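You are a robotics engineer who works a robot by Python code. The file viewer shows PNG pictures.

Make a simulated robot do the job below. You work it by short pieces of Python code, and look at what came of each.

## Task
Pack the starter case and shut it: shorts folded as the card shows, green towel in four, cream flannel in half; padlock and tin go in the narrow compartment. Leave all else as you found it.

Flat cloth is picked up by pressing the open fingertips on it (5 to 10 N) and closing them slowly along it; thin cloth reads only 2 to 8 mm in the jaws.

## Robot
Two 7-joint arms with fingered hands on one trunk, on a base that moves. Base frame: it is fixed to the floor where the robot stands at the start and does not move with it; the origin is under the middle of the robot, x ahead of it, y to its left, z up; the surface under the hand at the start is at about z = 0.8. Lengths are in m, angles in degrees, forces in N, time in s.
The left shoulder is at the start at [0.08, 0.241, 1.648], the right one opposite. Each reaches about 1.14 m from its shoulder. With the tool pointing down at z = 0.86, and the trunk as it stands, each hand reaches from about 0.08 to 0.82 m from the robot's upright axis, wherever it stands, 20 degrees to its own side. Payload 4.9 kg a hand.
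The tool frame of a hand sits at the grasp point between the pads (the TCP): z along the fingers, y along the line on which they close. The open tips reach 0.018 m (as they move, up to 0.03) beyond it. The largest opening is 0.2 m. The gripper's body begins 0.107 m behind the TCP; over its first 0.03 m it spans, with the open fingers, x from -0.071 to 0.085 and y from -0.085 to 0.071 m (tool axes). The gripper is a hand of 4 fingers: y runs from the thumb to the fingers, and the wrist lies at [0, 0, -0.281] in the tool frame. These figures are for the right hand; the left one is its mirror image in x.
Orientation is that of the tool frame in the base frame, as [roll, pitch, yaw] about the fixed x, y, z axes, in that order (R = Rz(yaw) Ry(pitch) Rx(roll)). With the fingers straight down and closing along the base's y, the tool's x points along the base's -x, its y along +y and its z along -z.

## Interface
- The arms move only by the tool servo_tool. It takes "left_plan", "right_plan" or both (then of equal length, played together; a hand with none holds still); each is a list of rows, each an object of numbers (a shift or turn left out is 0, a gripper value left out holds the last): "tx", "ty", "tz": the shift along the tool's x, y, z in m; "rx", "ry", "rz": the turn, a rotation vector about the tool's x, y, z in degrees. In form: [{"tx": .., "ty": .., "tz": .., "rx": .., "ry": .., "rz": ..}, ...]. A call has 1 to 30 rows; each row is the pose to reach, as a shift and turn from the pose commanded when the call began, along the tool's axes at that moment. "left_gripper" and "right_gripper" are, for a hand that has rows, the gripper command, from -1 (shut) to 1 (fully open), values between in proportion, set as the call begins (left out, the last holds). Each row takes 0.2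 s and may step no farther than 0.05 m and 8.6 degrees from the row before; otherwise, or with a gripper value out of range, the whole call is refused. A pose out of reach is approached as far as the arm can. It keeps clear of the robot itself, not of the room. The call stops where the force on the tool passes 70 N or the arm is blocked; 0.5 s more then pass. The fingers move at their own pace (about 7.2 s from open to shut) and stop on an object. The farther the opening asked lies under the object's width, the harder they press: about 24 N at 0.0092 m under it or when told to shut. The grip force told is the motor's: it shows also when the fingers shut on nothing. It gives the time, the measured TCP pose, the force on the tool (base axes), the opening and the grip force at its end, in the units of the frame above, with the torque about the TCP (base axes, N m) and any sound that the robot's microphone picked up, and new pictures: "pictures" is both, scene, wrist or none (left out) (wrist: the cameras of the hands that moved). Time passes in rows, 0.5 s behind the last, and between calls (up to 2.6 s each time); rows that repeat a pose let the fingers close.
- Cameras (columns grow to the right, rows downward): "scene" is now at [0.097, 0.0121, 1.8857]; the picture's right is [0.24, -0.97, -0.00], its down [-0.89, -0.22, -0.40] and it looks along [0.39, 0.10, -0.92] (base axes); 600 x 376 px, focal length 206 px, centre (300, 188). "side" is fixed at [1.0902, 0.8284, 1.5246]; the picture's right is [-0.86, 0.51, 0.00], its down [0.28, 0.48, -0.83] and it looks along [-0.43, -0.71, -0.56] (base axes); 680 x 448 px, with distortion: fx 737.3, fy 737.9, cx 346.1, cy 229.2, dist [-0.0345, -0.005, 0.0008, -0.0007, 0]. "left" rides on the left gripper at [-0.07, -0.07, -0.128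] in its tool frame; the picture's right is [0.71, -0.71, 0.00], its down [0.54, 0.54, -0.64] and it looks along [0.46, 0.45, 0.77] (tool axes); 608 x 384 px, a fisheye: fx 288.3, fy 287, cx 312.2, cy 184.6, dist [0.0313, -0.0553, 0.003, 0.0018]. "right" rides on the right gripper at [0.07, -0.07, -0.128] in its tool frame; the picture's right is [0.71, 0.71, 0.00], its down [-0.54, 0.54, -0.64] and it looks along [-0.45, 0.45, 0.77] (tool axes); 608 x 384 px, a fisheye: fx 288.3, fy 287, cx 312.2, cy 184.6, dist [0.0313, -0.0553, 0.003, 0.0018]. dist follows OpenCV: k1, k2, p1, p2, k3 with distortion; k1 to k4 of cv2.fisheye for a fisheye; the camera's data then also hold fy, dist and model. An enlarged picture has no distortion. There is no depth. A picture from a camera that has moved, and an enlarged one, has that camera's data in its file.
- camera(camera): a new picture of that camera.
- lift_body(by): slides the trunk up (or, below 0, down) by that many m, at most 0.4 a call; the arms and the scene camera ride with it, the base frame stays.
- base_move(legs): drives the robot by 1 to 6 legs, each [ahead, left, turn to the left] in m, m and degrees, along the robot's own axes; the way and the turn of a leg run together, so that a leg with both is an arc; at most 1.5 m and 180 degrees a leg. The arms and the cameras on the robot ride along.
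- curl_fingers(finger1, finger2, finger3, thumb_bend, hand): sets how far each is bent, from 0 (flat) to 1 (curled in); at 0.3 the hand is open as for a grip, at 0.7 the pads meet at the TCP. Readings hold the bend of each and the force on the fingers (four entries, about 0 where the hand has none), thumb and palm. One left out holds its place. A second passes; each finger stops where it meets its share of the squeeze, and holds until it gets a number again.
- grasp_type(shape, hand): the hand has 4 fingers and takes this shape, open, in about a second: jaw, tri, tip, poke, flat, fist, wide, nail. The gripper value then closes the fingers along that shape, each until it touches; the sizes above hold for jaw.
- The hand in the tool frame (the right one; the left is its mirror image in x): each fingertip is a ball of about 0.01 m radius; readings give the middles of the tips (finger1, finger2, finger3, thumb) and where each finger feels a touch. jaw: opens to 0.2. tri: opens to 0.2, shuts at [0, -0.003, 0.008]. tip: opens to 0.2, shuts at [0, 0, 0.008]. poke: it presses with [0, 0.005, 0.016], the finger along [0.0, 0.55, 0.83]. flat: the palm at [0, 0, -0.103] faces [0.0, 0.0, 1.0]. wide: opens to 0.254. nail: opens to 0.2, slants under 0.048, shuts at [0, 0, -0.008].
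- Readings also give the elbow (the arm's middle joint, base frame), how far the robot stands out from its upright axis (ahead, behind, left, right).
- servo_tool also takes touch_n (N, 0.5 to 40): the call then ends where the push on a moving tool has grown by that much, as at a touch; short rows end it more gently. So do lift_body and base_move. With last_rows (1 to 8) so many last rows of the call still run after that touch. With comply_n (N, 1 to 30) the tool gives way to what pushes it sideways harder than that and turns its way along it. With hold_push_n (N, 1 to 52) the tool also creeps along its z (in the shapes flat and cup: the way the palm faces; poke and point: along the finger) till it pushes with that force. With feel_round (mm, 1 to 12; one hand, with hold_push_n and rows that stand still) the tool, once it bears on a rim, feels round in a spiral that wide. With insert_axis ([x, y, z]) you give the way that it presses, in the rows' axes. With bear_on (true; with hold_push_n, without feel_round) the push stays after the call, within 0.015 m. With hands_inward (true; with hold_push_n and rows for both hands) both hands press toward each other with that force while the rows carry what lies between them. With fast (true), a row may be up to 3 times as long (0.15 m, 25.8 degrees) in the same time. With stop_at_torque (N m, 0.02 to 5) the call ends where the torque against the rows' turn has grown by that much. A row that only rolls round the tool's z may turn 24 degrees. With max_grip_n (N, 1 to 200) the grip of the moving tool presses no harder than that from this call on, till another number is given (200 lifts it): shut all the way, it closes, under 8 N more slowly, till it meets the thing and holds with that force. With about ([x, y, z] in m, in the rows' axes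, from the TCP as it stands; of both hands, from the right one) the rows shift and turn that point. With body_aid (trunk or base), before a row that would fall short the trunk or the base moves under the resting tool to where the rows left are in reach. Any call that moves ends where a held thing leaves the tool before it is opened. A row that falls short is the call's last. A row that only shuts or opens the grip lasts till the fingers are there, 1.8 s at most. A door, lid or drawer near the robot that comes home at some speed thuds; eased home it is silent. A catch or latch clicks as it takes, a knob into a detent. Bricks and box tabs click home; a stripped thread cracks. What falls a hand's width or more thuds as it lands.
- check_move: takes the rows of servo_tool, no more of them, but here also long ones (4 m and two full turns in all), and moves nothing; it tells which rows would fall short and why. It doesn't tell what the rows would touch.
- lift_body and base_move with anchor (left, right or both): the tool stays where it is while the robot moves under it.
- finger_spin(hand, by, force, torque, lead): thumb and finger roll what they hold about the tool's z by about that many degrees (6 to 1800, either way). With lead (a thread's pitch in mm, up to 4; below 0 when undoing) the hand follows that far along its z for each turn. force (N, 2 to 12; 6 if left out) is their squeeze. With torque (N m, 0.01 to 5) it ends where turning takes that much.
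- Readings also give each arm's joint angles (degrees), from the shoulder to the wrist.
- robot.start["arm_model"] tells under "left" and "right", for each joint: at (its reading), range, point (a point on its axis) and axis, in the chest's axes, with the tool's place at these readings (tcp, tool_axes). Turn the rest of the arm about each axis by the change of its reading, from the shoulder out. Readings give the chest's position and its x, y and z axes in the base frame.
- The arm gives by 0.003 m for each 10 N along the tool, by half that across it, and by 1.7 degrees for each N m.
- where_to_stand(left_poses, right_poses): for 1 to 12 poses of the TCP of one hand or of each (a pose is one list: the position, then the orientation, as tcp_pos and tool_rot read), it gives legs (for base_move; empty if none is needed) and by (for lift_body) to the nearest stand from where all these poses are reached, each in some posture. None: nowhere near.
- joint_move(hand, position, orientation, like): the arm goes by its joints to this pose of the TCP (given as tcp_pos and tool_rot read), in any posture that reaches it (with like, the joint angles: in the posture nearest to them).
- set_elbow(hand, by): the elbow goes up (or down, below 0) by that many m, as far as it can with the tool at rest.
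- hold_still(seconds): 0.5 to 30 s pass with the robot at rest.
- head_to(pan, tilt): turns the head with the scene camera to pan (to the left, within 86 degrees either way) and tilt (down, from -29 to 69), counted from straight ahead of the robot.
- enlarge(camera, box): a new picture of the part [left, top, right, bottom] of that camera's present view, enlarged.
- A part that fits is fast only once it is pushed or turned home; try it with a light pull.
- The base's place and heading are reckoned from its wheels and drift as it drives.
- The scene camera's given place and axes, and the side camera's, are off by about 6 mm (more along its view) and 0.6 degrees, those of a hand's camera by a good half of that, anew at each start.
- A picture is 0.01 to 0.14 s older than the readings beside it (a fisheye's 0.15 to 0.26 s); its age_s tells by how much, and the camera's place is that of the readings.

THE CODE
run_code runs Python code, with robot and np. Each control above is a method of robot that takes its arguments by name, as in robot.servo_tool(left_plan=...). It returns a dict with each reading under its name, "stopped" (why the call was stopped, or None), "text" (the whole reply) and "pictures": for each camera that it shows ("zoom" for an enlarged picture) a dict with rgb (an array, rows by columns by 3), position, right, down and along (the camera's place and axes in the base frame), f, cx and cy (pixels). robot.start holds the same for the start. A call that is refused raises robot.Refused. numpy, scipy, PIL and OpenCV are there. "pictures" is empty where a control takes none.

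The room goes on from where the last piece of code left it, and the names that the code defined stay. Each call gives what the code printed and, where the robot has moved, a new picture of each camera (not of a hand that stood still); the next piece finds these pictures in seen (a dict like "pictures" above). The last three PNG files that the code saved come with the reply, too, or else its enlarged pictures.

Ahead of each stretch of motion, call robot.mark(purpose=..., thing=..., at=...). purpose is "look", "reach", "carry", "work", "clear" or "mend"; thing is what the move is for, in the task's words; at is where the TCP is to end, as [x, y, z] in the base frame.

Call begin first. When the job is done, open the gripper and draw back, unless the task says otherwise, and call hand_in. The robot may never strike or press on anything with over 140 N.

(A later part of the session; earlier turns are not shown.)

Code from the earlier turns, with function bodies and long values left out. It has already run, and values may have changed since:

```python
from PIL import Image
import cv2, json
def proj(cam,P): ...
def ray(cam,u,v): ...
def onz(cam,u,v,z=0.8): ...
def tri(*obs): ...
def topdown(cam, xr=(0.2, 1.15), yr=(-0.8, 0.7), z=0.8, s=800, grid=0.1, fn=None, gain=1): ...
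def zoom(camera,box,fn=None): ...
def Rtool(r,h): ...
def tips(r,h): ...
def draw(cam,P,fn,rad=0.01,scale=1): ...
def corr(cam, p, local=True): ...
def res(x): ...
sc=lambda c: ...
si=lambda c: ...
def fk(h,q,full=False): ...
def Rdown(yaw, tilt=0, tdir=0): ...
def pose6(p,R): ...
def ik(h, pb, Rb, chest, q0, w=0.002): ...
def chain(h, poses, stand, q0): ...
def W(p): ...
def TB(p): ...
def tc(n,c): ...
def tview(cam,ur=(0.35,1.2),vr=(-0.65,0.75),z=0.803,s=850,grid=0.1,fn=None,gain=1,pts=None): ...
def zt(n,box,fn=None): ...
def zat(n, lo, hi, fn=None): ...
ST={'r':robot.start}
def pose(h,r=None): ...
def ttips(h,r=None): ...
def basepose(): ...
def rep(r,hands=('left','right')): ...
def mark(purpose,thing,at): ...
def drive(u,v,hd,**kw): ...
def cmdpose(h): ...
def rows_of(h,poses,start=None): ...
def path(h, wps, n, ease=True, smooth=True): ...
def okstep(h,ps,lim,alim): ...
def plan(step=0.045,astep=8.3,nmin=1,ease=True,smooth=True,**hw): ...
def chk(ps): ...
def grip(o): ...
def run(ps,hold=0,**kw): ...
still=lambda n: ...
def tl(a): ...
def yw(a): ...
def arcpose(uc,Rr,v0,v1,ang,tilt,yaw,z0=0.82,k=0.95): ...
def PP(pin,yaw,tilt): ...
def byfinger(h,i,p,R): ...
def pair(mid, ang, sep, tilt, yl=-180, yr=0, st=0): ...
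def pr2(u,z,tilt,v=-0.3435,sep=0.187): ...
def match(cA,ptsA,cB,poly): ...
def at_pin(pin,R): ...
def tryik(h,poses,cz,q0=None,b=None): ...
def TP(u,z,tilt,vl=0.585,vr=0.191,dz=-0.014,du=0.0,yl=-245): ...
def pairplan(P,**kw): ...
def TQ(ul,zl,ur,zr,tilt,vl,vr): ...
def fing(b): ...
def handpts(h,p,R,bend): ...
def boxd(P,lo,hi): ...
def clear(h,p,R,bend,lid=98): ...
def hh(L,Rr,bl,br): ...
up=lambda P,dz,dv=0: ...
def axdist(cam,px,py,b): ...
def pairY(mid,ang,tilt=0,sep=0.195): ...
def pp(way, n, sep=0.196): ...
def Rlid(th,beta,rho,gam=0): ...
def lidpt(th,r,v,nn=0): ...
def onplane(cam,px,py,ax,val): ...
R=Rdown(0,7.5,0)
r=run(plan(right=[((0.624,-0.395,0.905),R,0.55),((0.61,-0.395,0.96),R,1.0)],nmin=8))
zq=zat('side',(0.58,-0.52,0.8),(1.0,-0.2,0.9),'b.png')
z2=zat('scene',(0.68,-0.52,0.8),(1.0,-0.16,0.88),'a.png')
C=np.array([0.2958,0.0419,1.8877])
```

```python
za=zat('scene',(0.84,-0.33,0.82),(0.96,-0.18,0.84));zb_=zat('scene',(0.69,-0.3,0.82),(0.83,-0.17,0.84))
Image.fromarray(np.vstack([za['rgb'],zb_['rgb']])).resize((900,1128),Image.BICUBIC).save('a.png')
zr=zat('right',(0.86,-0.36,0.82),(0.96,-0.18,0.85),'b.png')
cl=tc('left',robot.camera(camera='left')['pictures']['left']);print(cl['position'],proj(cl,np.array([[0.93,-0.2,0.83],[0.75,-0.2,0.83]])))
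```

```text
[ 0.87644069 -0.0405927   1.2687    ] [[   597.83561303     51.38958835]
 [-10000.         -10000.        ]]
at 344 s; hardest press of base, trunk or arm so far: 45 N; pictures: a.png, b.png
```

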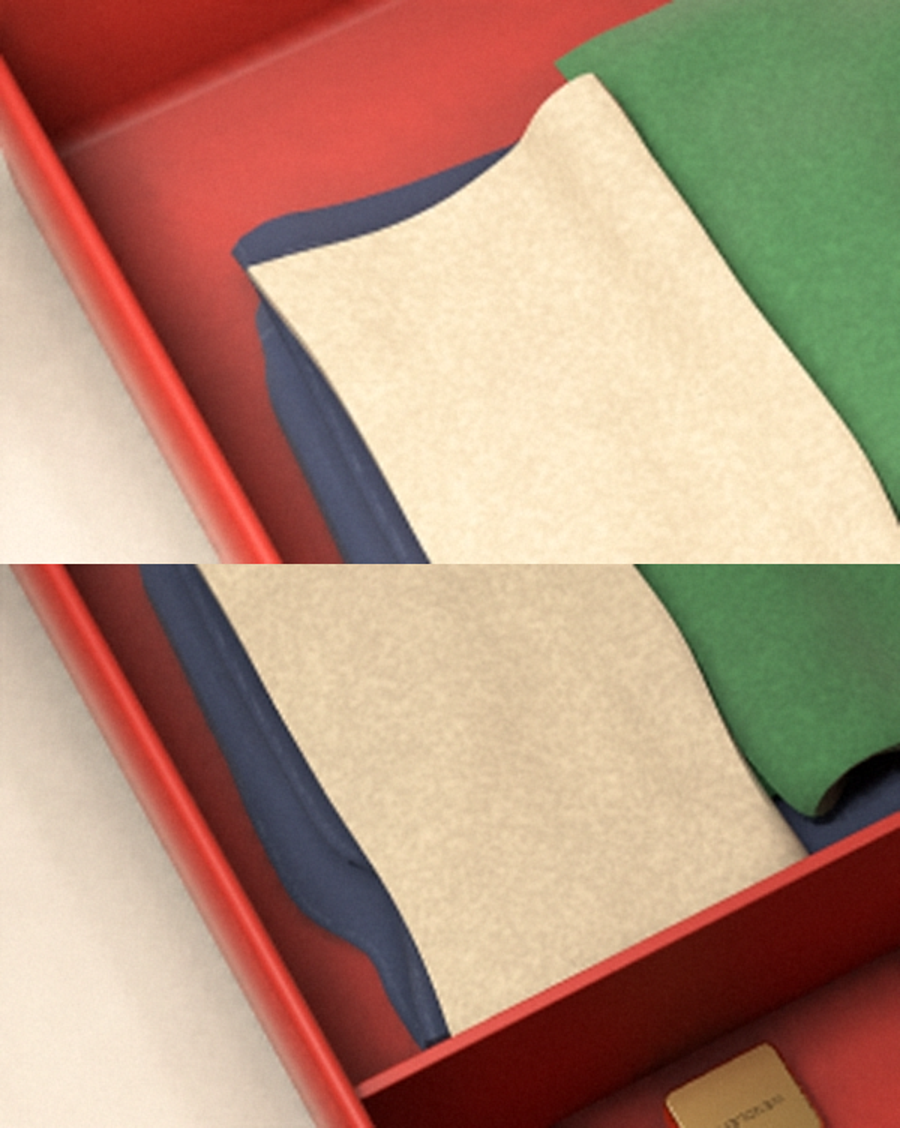

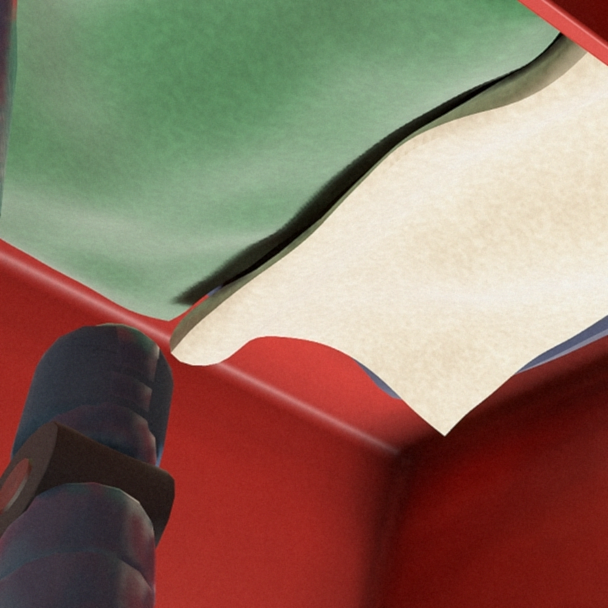

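```python
print(tri((zr,445,435),(za,250/1.5,267/1.5)),tri((zr,172,352),(za,592/1.5,73/1.5)),tri((zr,300,339),(za,440/1.5,203/1.5)))
zl1=zt('left',[90,20,330,160],'a.png');zl2=zt('left',[400,10,608,150],'b.png')
zl3=zt('scene',[205,45,275,150],'c.png')
```

```text
(array([ 0.9261, -0.2019,  0.8466]), [0.0003, 0.0003]) (array([ 0.9265, -0.3149,  0.8644]), [0.0, 0.0]) (array([ 0.9315, -0.2655,  0.832 ]), [0.0039, 0.0039])
at 344 s; hardest press of base, trunk or arm so far: 45 N; pictures: a.png, b.png, c.png
```

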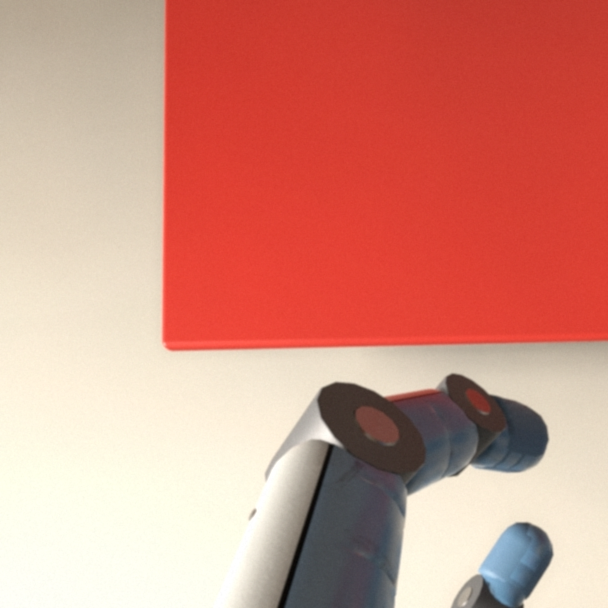

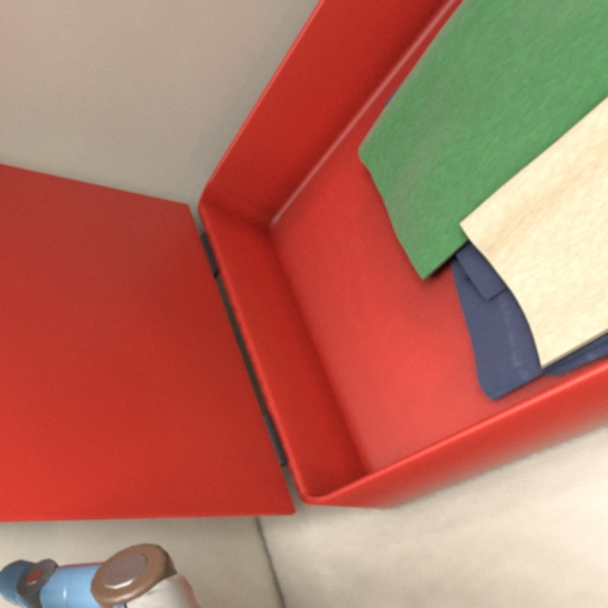

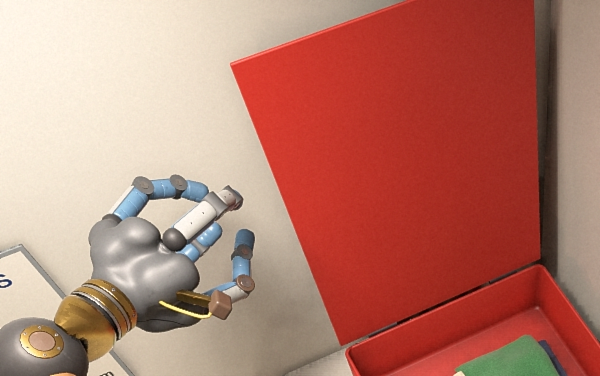

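```python
zl4=zat('left',(0.86,-0.26,0.82),(0.95,-0.18,0.85),'a.png')
Image.fromarray(zl4['rgb']).resize((1000,1000),Image.BICUBIC).save('a.png')
print('top-left',tri((zl1,164,343),(zl3,232,66)),'bottom-left',tri((zl2,294,512),(zl3,340,346)),'rim corner',tri((zl2,308,499),(zl3,347,350)))
print(onplane(zl1,164,343,1,-0.157),onplane(zl1,170,351,1,-0.157),onplane(zl1,600,335,1,-0.157),onplane(zl1,600,341,1,-0.157),onplane(zl2,294,512,1,-0.157))
zs5=zt('side',[20,120,90,220],'b.png')
```

```text
top-left (array([ 1.0682, -0.1579,  1.3586]), [0.0002, 0.0002]) bottom-left (array([ 1.0256, -0.1558,  0.9205]), [0.0007, 0.0007]) rim corner (array([ 1.0182, -0.1631,  0.914 ]), [0.0007, 0.0007])
[ 1.0665 -0.157   1.3578] [ 1.0718 -0.157   1.3583] [ 1.0524 -0.157   1.1954] [ 1.0567 -0.157   1.194 ] [ 1.0268 -0.157   0.919 ]
at 344 s; hardest press of base, trunk or arm so far: 45 N; pictures: a.png, b.png
```

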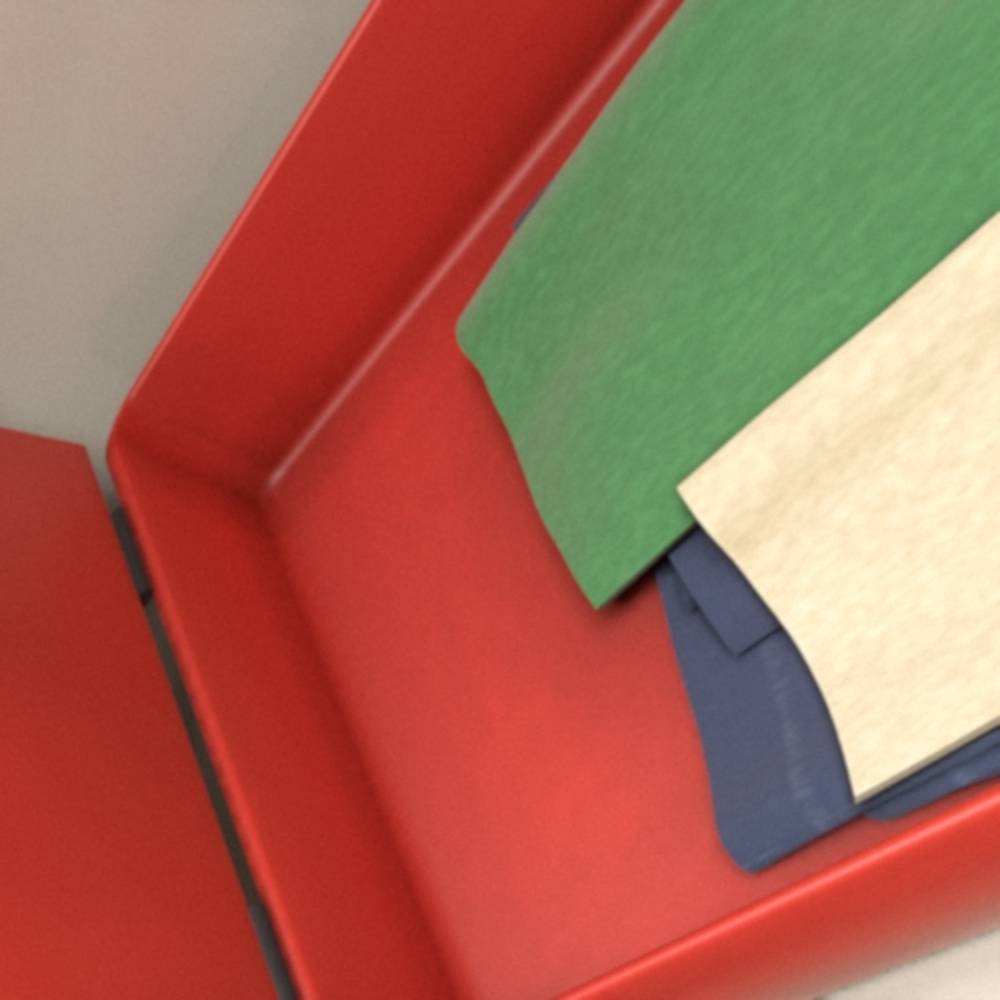

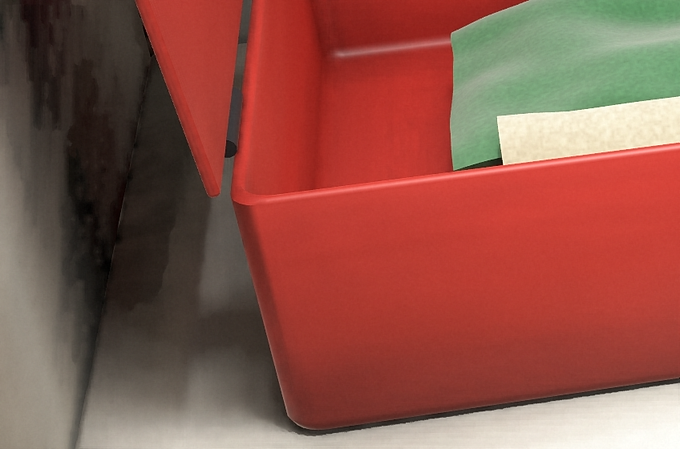

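```python
zl6=zt('left',[230,60,410,240]);im=zl6['rgb'].copy();T=ttips('left')
for p in T:
    c_=proj(zl6,p);rad=zl6['f']*0.01/((p-zl6['position'])@zl6['along']);cv2.circle(im,tuple(int(round(x)) for x in c_),int(rad),(255,255,0),1)
Image.fromarray(im).save('a.png');print(T.round(4))
HINGE=np.array([1.029,0,0.911]);TH0=95.4
def cage(th,r,v,beta,nn=0.0025,rho=45,gam=0): return at_pin(lidpt(th,r,v,nn),Rlid(th,beta,rho,gam))
print(lidpt(TH0,0.449,-0.157),lidpt(TH0,0.285,-0.157))
ins=plan(left=[cage(TH0,0.345,-0.135,30)+(0.6,),cage(TH0,0.35,-0.181,28)+(1.0,)],
         right=[((0.53,-0.37,0.985),Rdown(-18,5,0),0.5),((0.425,-0.34,0.99),Rdown(-40,5,-40),1.0)],nmin=13)
print([min(clear('left',*p,[.61]*4,lid=TH0).items(),key=lambda x:x[1]) for p in ins['left']])
print([min(clear('right',*p,[.1,.53,.2,.59],lid=TH0).items(),key=lambda x:x[1]) for p in ins['right']][::2],clear('right',*ins['right'][-1],[.1,.53,.2,.59],lid=10))
c=chk(ins)
sw=[cage(th,np.interp(th,[0,40,TH0],[0.39,0.385,0.35]),-0.181,np.interp(th,[0,60,TH0],[-18,10,28]),rho=np.interp(th,[0,50],[45,45])) for th in np.linspace(TH0,8,14)[1:]]
c=robot.check_move(left_plan=rows_of('left',ins['left'][2::2]+[ins['left'][-1]]+sw+[cage(0,0.39,-0.15,-18,0.027)]));print(c['text'])
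tryik('left',[ins['left'][-1]]+sw[1::2]+[sw[-1],cage(0,0.39,-0.15,-18,0.027)],1.652)
```

```text
[[ 1.0233 -0.0963  1.2452]
 [ 1.057  -0.0676  1.2406]
 [ 1.0449 -0.0617  1.1966]
 [ 1.0115 -0.0912  1.2025]]
[ 1.07125463 -0.157       1.35800732] [ 1.05582087 -0.157       1.19473516]
[('wall', 0.044), ('wall', 0.039), ('wall', 0.033), ('wall', 0.028), ('wall', 0.023), ('lid', 0.018), ('lid', 0.011), ('lid', 0.007), ('lid', 0.007), ('lid', 0.007), ('lid', 0.006), ('lid', 0.006), ('lid', 0.006)]
[('front', 0.039), ('front', 0.045), ('front', 0.056), ('front', 0.071), ('front', 0.078), ('front', 0.084), ('front', 0.1)] {'left': 0.185, 'right': 0.137, 'front': 0.1, 'back': 0.5, 'div': 0.171, 'rwall': 0.136, 'lid': 0.063, 'wall': 0.587, 'table': 0.171}
13 rows: every row is in reach
left fingertips at the last pose, as now bent (base frame): [[0.953, -0.472, 1.284], [0.997, -0.463, 1.28], [0.993, -0.462, 1.235], [0.949, -0.471, 1.239]]
right fingertips at the last pose, as now bent (base frame): [[0.237, -0.329, 0.987], [0.359, -0.416, 0.981], [0.385, -0.548, 1.001], [0.285, -0.466, 0.982]]
every row is in reach
left fingertips at the last pose, as now bent (base frame): [[0.553, -0.307, 0.916], [0.549, -0.32, 0.959], [0.593, -0.333, 0.959], [0.597, -0.319, 0.916]]
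1.652 left [ 1.06 -0.17  1.26] [ -7.  10.  52.  97.  73. -67. -25.] 0.0 0.0 [0.51 0.06 1.22]
1.652 left [ 0.98 -0.17  1.27] [-10.  -0.  49. 102.  88. -66. -40.] 0.0 0.0 [0.46 0.11 1.2 ]
1.652 left [ 0.9  -0.17  1.25] [-10. -10.  44. 106.  99. -66. -59.] 0.0 0.0 [0.42 0.17 1.21]
1.652 left [ 0.82 -0.17  1.22] [ -9. -18.  38. 107. 104. -68. -78.] 0.0 0.0 [0.38 0.21 1.22]
1.652 left [ 0.74 -0.17  1.17] [ -8. -24.  32. 107. 105. -69. -97.] 0.0 0.0 [0.35 0.24 1.23]
1.652 left [ 0.69 -0.17  1.1 ] [  -8.  -27.   27.  103.  102.  -69. -117.] 0.0 0.0 [0.33 0.26 1.24]
1.652 left [ 0.65 -0.17  1.01] [  -8.  -28.   23.   97.   98.  -65. -136.] 0.0 0.0 [0.32 0.26 1.24]
1.652 left [ 0.64 -0.17  0.97] [  -7.  -28.   21.   93.   96.  -63. -146.] 0.0 0.0 [0.32 0.26 1.24]
1.652 left [ 0.64 -0.14  0.94] [  -6.  -30.   22.   91.   95.  -61. -155.] 0.0 0.0 [0.31 0.27 1.24]
at 344 s; hardest press of base, trunk or arm so far: 45 N; pictures: scene, side, a.png
```

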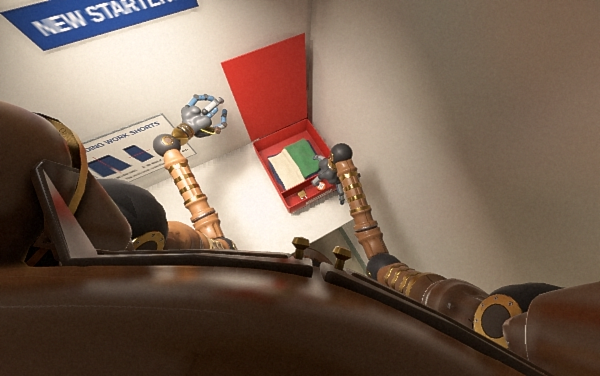

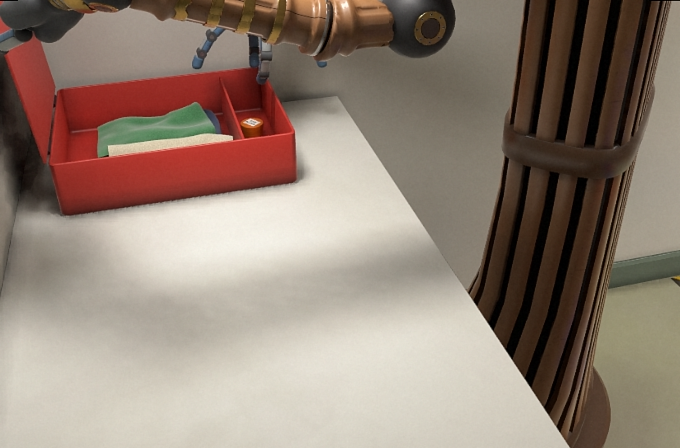

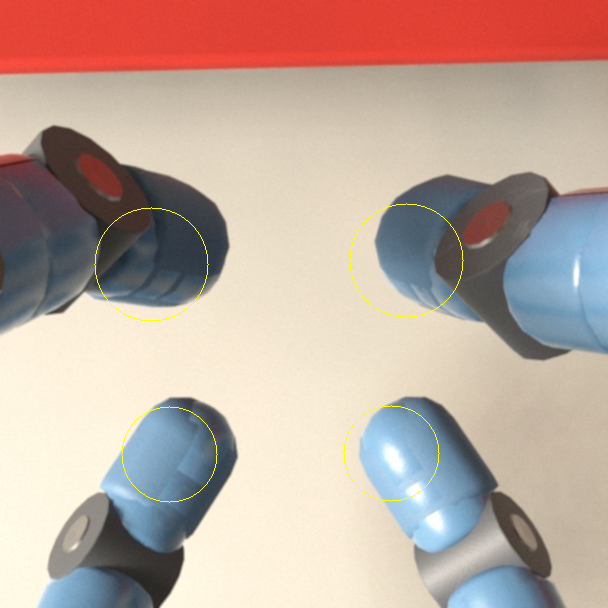

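```python
ins=plan(left=[cage(TH0,0.34,-0.118,32)+(0.6,),cage(TH0,0.35,-0.150,28)+(1.0,)],
         right=[((0.53,-0.37,0.985),Rdown(-18,5,0),0.5),((0.425,-0.34,0.99),Rdown(-40,5,-40),1.0)],nmin=12)
mark('reach','lid of the starter case',cage(TH0,0.35,-0.181,28)[0])
r=run(ins,hold=1);T=ttips('left');print(T.round(4))
zl6=zt('left',[230,60,410,240]);im=zl6['rgb'].copy()
for p in T:
    c_=proj(zl6,p);rad=zl6['f']*0.01/((p-zl6['position'])@zl6['along']);cv2.circle(im,tuple(int(round(x)) for x in c_),int(rad),(255,255,0),1)
for nn in (0,0.005):
    a,b=proj(zl6,np.array([lidpt(TH0,0.3,-0.157,nn),lidpt(TH0,0.4,-0.157,nn)]));cv2.line(im,tuple(a.round().astype(int).tolist()),tuple(b.round().astype(int).tolist()),(0,255,0),1)
Image.fromarray(im).save('a.png')
z2=zat('scene',(1.0,-0.22,1.18),(1.1,-0.08,1.37),'b.png')
z3=zat('scene',(0.58,-0.53,0.8),(1.03,-0.15,0.91),'c.png')
```

```text
t 348.4 stopped None base [ 2.04e-01 -1.50e-02 -4.24e+01] chest z 1.6524
  left [ 1.0604 -0.1426  1.2603] z [ 0.47 -0.88 -0.05] y [0.69 0.33 0.64] F [ 3.1 -0.   2.7] open 0.0307 grip 0.0 ff [0.1, 0.1, 0.0, 0.1, 0.0, 0.0] q [-6, 10, 54, 98, 74, -71, -25] elb [0.52 0.06 1.22]
  right [ 0.426  -0.3405  0.9903] z [ 0.07 -0.05 -1.  ] y [0.64 0.77 0.  ] F [ 1.4 -1.5 -0.4] open 0.1301 grip 0.0 ff [0.0, 0.1, 0.0, 0.1, 0.0, 0.1] q [9, -21, -27, 121, -10, -97, -78] elb [ 0.04 -0.14  1.22]
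  > left joints allow a turn about the tool's z of: [140.0, -200.0]
  > right joints allow a turn about the tool's z of: [0.0, -110.0]
  > hardest press of base, trunk or arm so far: 45 N
  > stops so far: 1
[[ 1.0471 -0.1601  1.284 ]
 [ 1.0862 -0.139   1.2807]
 [ 1.0813 -0.1388  1.2349]
 [ 1.0421 -0.1604  1.2396]]
at 348 s; hardest press of base, trunk or arm so far: 45 N; pictures: scene, right, left, side, a.png, b.png, c.png
```

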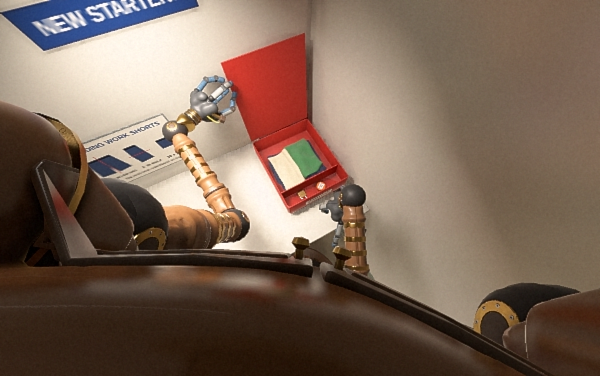

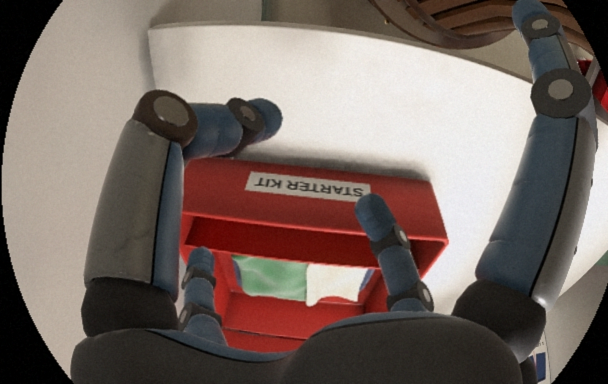

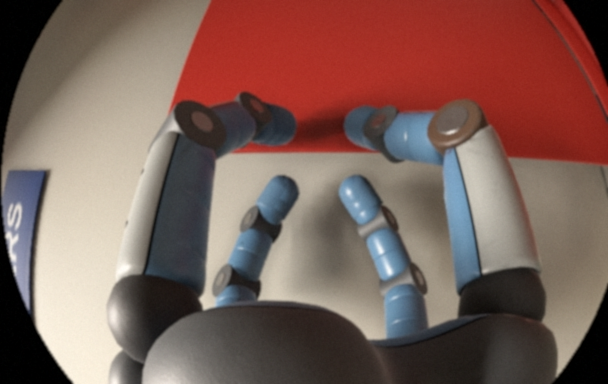

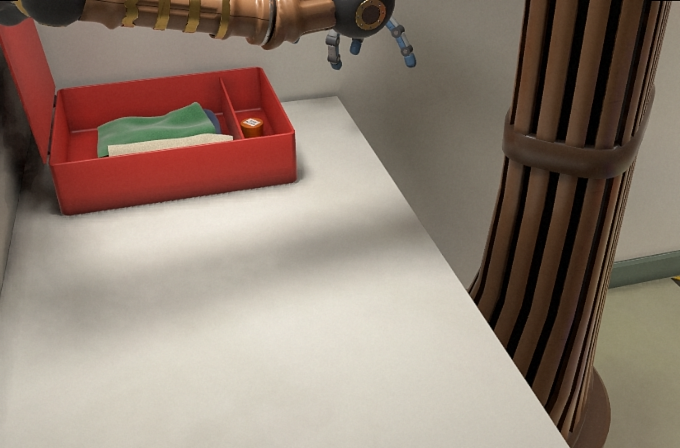

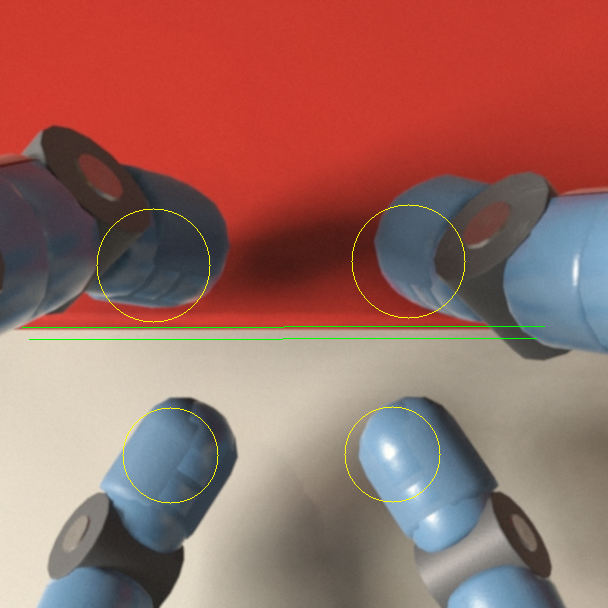

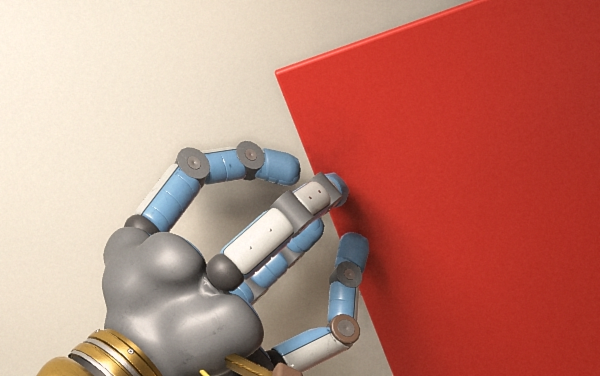

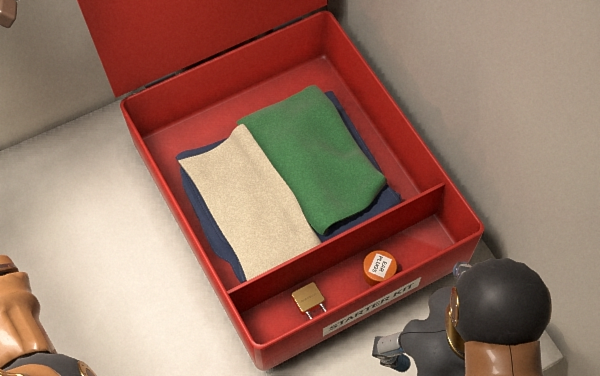

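```python
r=run(plan(left=[cage(TH0,0.35,-0.183,28)],nmin=6),touch_n=9)
def swing(th): return cage(th,np.interp(th,[0,40,TH0],[0.39,0.385,0.35]),-0.183,np.interp(th,[0,60,TH0],[-18,10,28]))
def arc(a,b,n):
    t=np.arange(1,n+1)/n;t=0.6*t+0.4*(0.5-0.5*np.cos(np.pi*t));return {'left':[swing(a+(b-a)*x) for x in t]}
if not r['stopped']:
    mark('work','lid of the starter case',swing(5)[0])
    r=run(arc(TH0,72,12),hold=2);print(r['left_bend'],ttips('left').round(4))
    z2=zat('scene',(0.85,-0.53,0.9),(1.08,-0.08,1.37),'b.png')
```

```text
t 350.1 stopped None base [ 2.04e-01 -1.50e-02 -4.24e+01] chest z 1.6524
  left [ 1.0602 -0.1761  1.2595] z [ 0.46 -0.89 -0.04] y [0.69 0.33 0.65] F [3.3 0.6 2.1] open 0.0307 grip 0.0 ff [0.1, 0.1, 0.0, 0.0, 0.0, 0.0] q [-8, 10, 53, 97, 74, -68, -25] elb [0.52 0.05 1.22]
  > left joints allow a turn about the tool's z of: [140.0, -200.0]
  > hardest press of base, trunk or arm so far: 45 N
  > stops so far: 1
t 354.0 stopped None base [ 2.04e-01 -1.50e-02 -4.24e+01] chest z 1.6524
  left [ 0.9169 -0.1748  1.2579] z [ 0.27 -0.96  0.09] y [0.43 0.2  0.88] F [ 2.9 -1.5  2.1] open 0.0293 grip 0.2 ff [0.5, 0.0, 0.1, 0.0, 0.7, 0.1] q [-13, -8, 47, 105, 97, -65, -54] elb [0.43 0.15 1.21]
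  > left joints allow a turn about the tool's z of: [110.0, -220.0]
  > hardest press of base, trunk or arm so far: 45 N
  > stops so far: 1
[0.6, 0.61, 0.61, 0.61] [[ 0.8902 -0.1907  1.2708]
 [ 0.9329 -0.1767  1.287 ]
 [ 0.9465 -0.1759  1.2431]
 [ 0.9053 -0.189   1.2307]]
at 354 s; hardest press of base, trunk or arm so far: 45 N; pictures: scene, left, side, b.png
```

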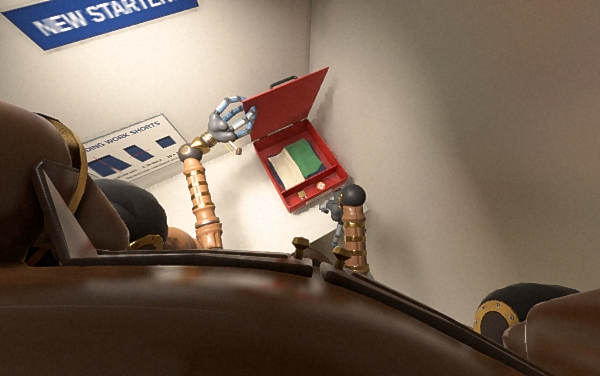

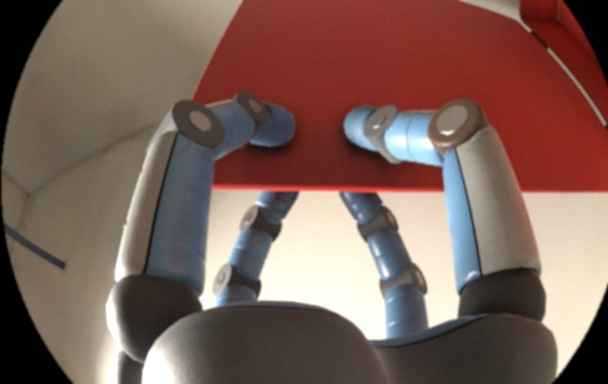

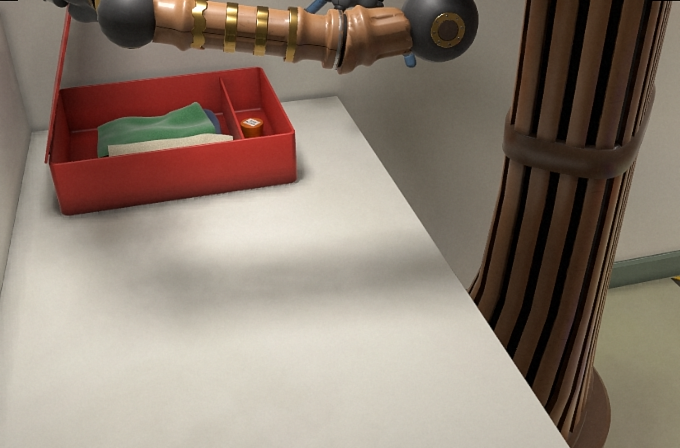

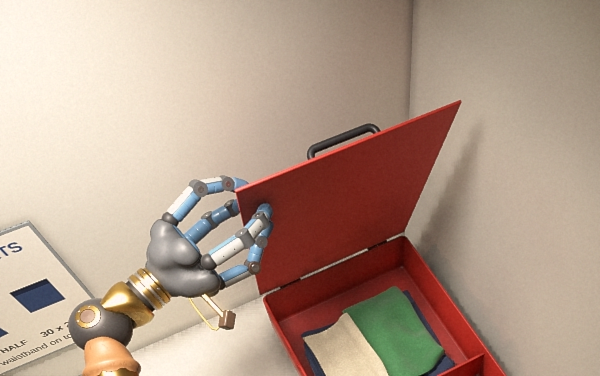

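```python
ps=arc(72,7,24);print(okstep('left',ps['left'],0.048,8.5));c=chk(ps)
if 'every row is in reach' in c['text']:
    r=run(ps,hold=1);T=ttips('left');print(r['left_bend'],T.round(4))
    zl6=zt('left',[180,10,460,260]);im=zl6['rgb'].copy()
    for p in T:
        c_=proj(zl6,p);rad=zl6['f']*0.01/((p-zl6['position'])@zl6['along']);cv2.circle(im,tuple(int(round(x)) for x in c_),int(rad),(255,255,0),1)
    a,b=proj(zl6,np.array([[0.6,-0.156,0.908],[0.7,-0.156,0.908]]));cv2.line(im,tuple(a.round().astype(int).tolist()),tuple(b.round().astype(int).tolist()),(0,255,0),1)
    Image.fromarray(im).save('a.png')
    zr=zat('right',(0.57,-0.24,0.88),(0.68,-0.10,1.0),'b.png')
    z2=zat('scene',(0.56,-0.24,0.9),(0.72,-0.08,1.0),'c.png')
```

```text
True
24 rows: every row is in reach
left fingertips at the last pose, as now bent (base frame): [[0.545, -0.342, 0.939], [0.546, -0.355, 0.986], [0.589, -0.367, 0.98], [0.587, -0.354, 0.937]]
t 354.8 stopped stopped in row 3 (left hand): the held thing left the tool; the commanded pose is now the measured one base [ 2.04e-01 -1.50e-02 -4.24e+01] chest z 1.6522
  left [ 0.8924 -0.1754  1.2527] z [ 0.23 -0.97  0.09] y [0.38 0.18 0.91] F [ 3.3 -2.6  0.8] open 0.0355 grip 0.4 ff [1.2, 0.0, 0.1, 0.0, 0.0, 0.0] q [-15, -11, 48, 106, 100, -65, -59] elb [0.42 0.17 1.21]
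  > left joints allow a turn about the tool's z of: [110.0, -230.0]
  > hardest press of base, trunk or arm so far: 45 N
  > stops so far: 1
  > stopped in row 3 (left hand): the held thing left the tool; the commanded pose is now the measured one
[0.6, 0.61, 0.61, 0.61] [[ 0.8629 -0.1888  1.2706]
 [ 0.9065 -0.1781  1.2827]
 [ 0.9228 -0.1773  1.2397]
 [ 0.882  -0.1889  1.2246]]
at 355 s; hardest press of base, trunk or arm so far: 45 N; pictures: scene, left, side, a.png, b.png, c.png
```

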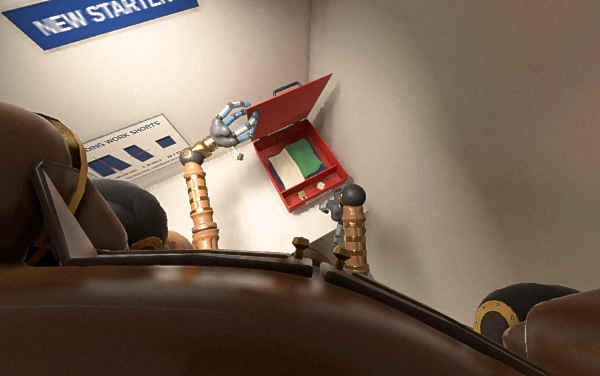

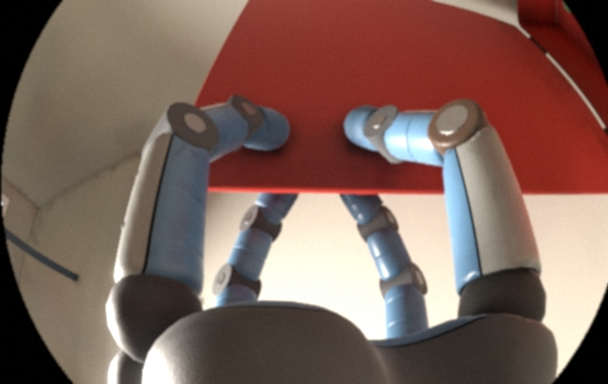

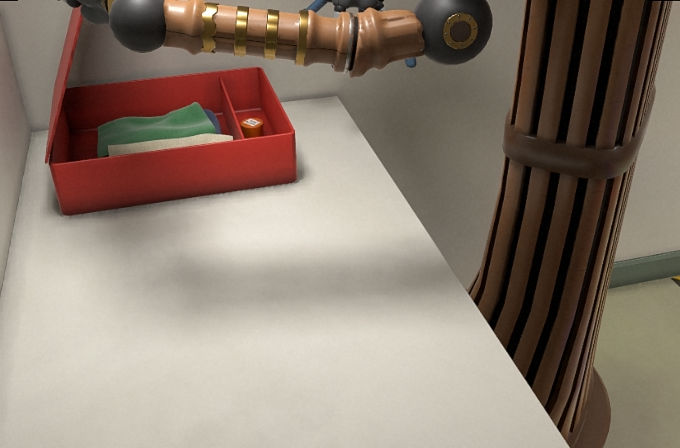

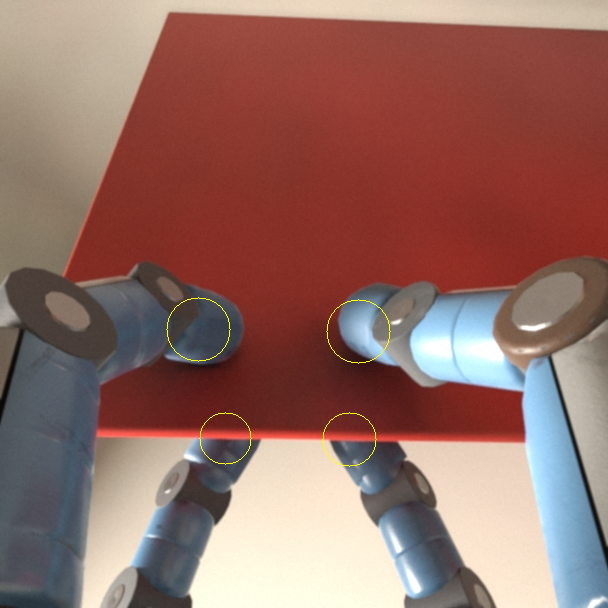

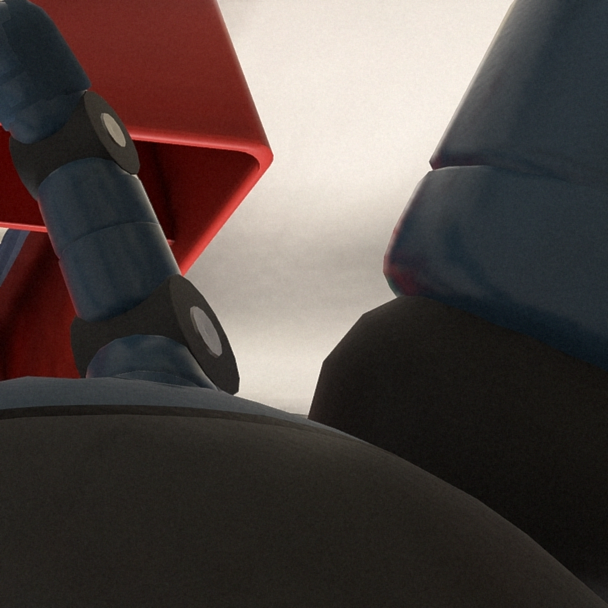

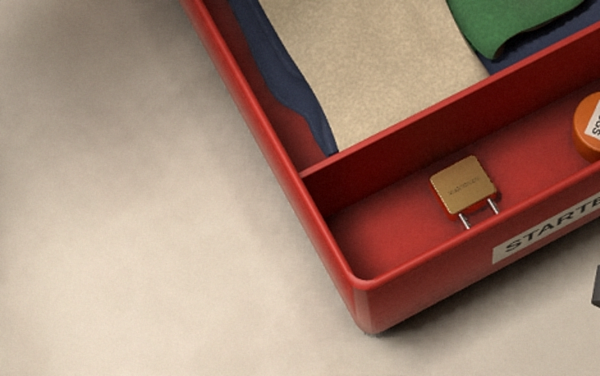

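```python
def thnow():
    p,R_=cmdpose('left');d=p+0.008*R_[:,2]-HINGE;return np.degrees(np.arctan2(d[2],-d[0]))-0.4
for k in range(3):
    a=thnow();print('lid angle',round(a,1))
    if a<8: break
    ps=arc(a,7,max(4,int((a-7)/2.7)))
    r=run(ps,hold=1);ff=r['left_finger forces']
    if not r['stopped'] or 'left the tool' not in r['stopped'] or ff[0]+ff[4]<0.6: break
T=ttips('left');print(r['left_bend'],T.round(4))
def lidview():
    global zl6,zr,z2
    zl6=zt('left',[180,10,460,260]);im=zl6['rgb'].copy()
    for p in ttips('left'):
        c_=proj(zl6,p);rad=zl6['f']*0.01/((p-zl6['position'])@zl6['along']);cv2.circle(im,tuple(int(round(x)) for x in c_),int(rad),(255,255,0),1)
    a,b=proj(zl6,np.array([[0.6,-0.156,0.908],[0.7,-0.156,0.908]]));cv2.line(im,tuple(a.round().astype(int).tolist()),tuple(b.round().astype(int).tolist()),(0,255,0),1)
    Image.fromarray(im).save('a.png')
    zr=zat('side',(0.57,-0.2,0.86),(0.8,-0.10,1.0),'b.png')
    z2=zat('scene',(0.56,-0.24,0.9),(0.72,-0.08,1.0),'c.png')
lidview()
```

```text
lid angle 68.1
t 359.9 stopped None base [ 2.04e-01 -1.50e-02 -4.24e+01] chest z 1.652
  left [ 0.6433 -0.1757  0.9621] z [-0.03 -0.97 -0.25] y [-0.62 -0.18  0.77] F [ 2.6 -3.6  1.6] open 0.0274 grip 1.9 ff [2.5, 0.0, 0.0, 0.1, 0.9, 0.1] q [-10, -28, 22, 92, 98, -60, -148] elb [0.33 0.26 1.24]
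  > left joints allow a turn about the tool's z of: [20.0, -350.0]
  > hardest press of base, trunk or arm so far: 45 N
  > stops so far: 1
[0.62, 0.61, 0.61, 0.61] [[ 0.6213 -0.1777  0.9387]
 [ 0.6233 -0.1899  0.9845]
 [ 0.6689 -0.1886  0.9787]
 [ 0.6636 -0.1774  0.9344]]
at 360 s; hardest press of base, trunk or arm so far: 45 N; pictures: scene, left, side, a.png, b.png, c.png
```

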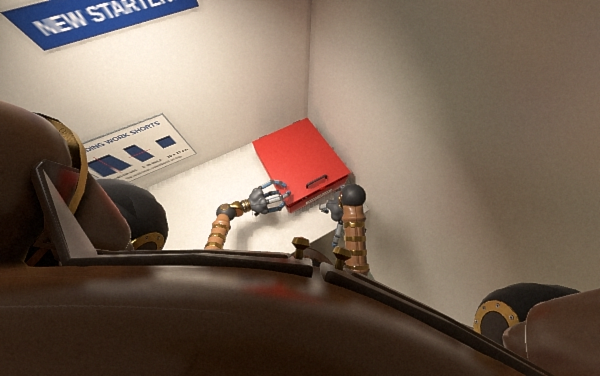

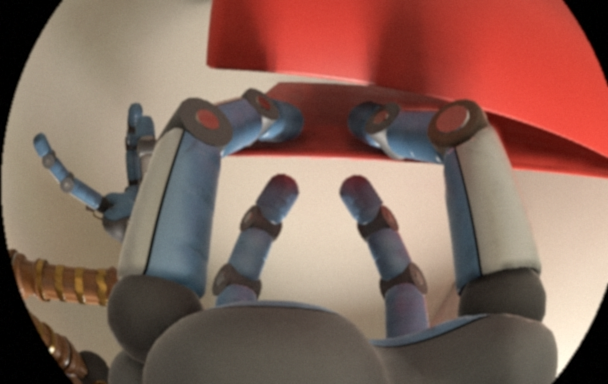

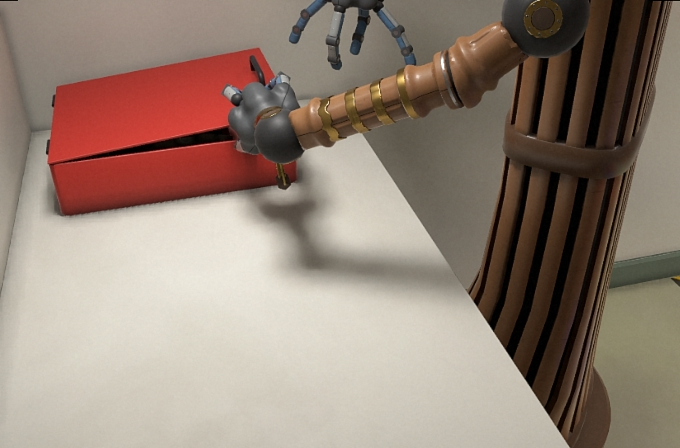

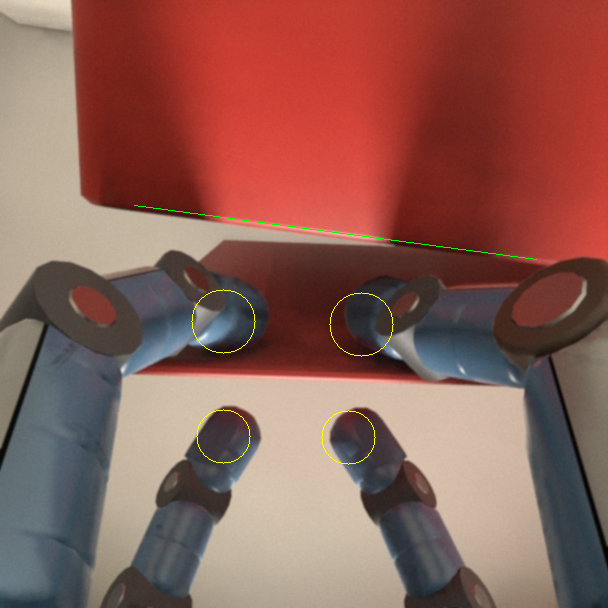

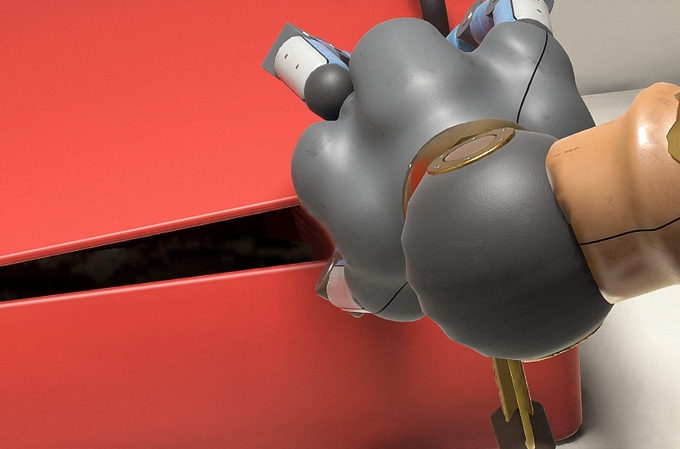

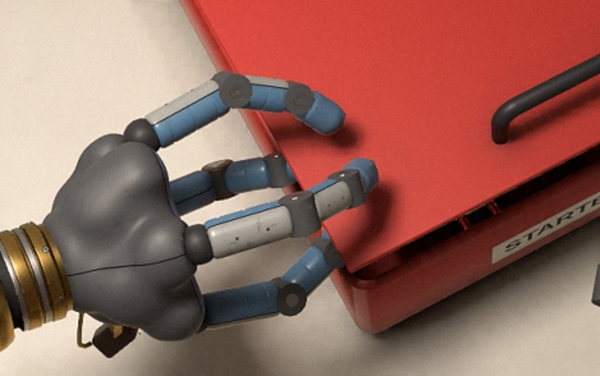

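```python
ft=np.array(ST['r']['left_fingertips']);low=(ft[0]+ft[3])/2
Rf=Rlid(1.5,-18,45)
def lowat(v,z,R_=None):
    R_=Rf if R_ is None else R_
    return (np.array([0.641,v,z])-R_@low,R_)
ps=plan(left=[lowat(-0.162,0.9235)],nmin=7)
ps['left']+= [lowat(-0.1575+0.0118*np.sin(a),0.907+0.0132*np.cos(a)) for a in np.radians([0,14,28,40,50,59,67,75,83,92])]+[lowat(-0.1445,0.904),lowat(-0.141,0.902),lowat(-0.134,0.902)]
c=chk(ps)
if 'every row is in reach' in c['text']:
    r=run(ps,hold=1);print(r['left_bend'],ttips('left').round(4));lidview()
```

```text
20 rows: every row is in reach
left fingertips at the last pose, as now bent (base frame): [[0.559, -0.299, 0.902], [0.553, -0.313, 0.947], [0.596, -0.325, 0.946], [0.6, -0.312, 0.902]]
t 362.7 stopped stopped in row 12 (left hand): the held thing left the tool; the commanded pose is now the measured one base [ 2.04e-01 -1.50e-02 -4.24e+01] chest z 1.652
  left [ 0.6397 -0.1475  0.9421] z [-0.01 -0.95 -0.31] y [-0.69 -0.22  0.69] F [ 2.5 -2.8  1.1] open 0.0252 grip 0.0 ff [0.0, 0.0, 0.0, 0.1, 0.0, 0.0] q [-10, -30, 23, 92, 96, -60, -153] elb [0.32 0.27 1.25]
  > left joints allow a turn about the tool's z of: [10.0, -360.0]
  > hardest press of base, trunk or arm so far: 45 N
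  > stops so far: 1
  > stopped in row 12 (left hand): the held thing left the tool; the commanded pose is now the measured one
[0.64, 0.61, 0.61, 0.61] [[ 0.6219 -0.1475  0.9216]
 [ 0.6175 -0.1626  0.9617]
 [ 0.6635 -0.1616  0.9603]
 [ 0.6616 -0.1483  0.9176]]
at 363 s; hardest press of base, trunk or arm so far: 45 N; pictures: scene, left, side, a.png, b.png, c.png
```

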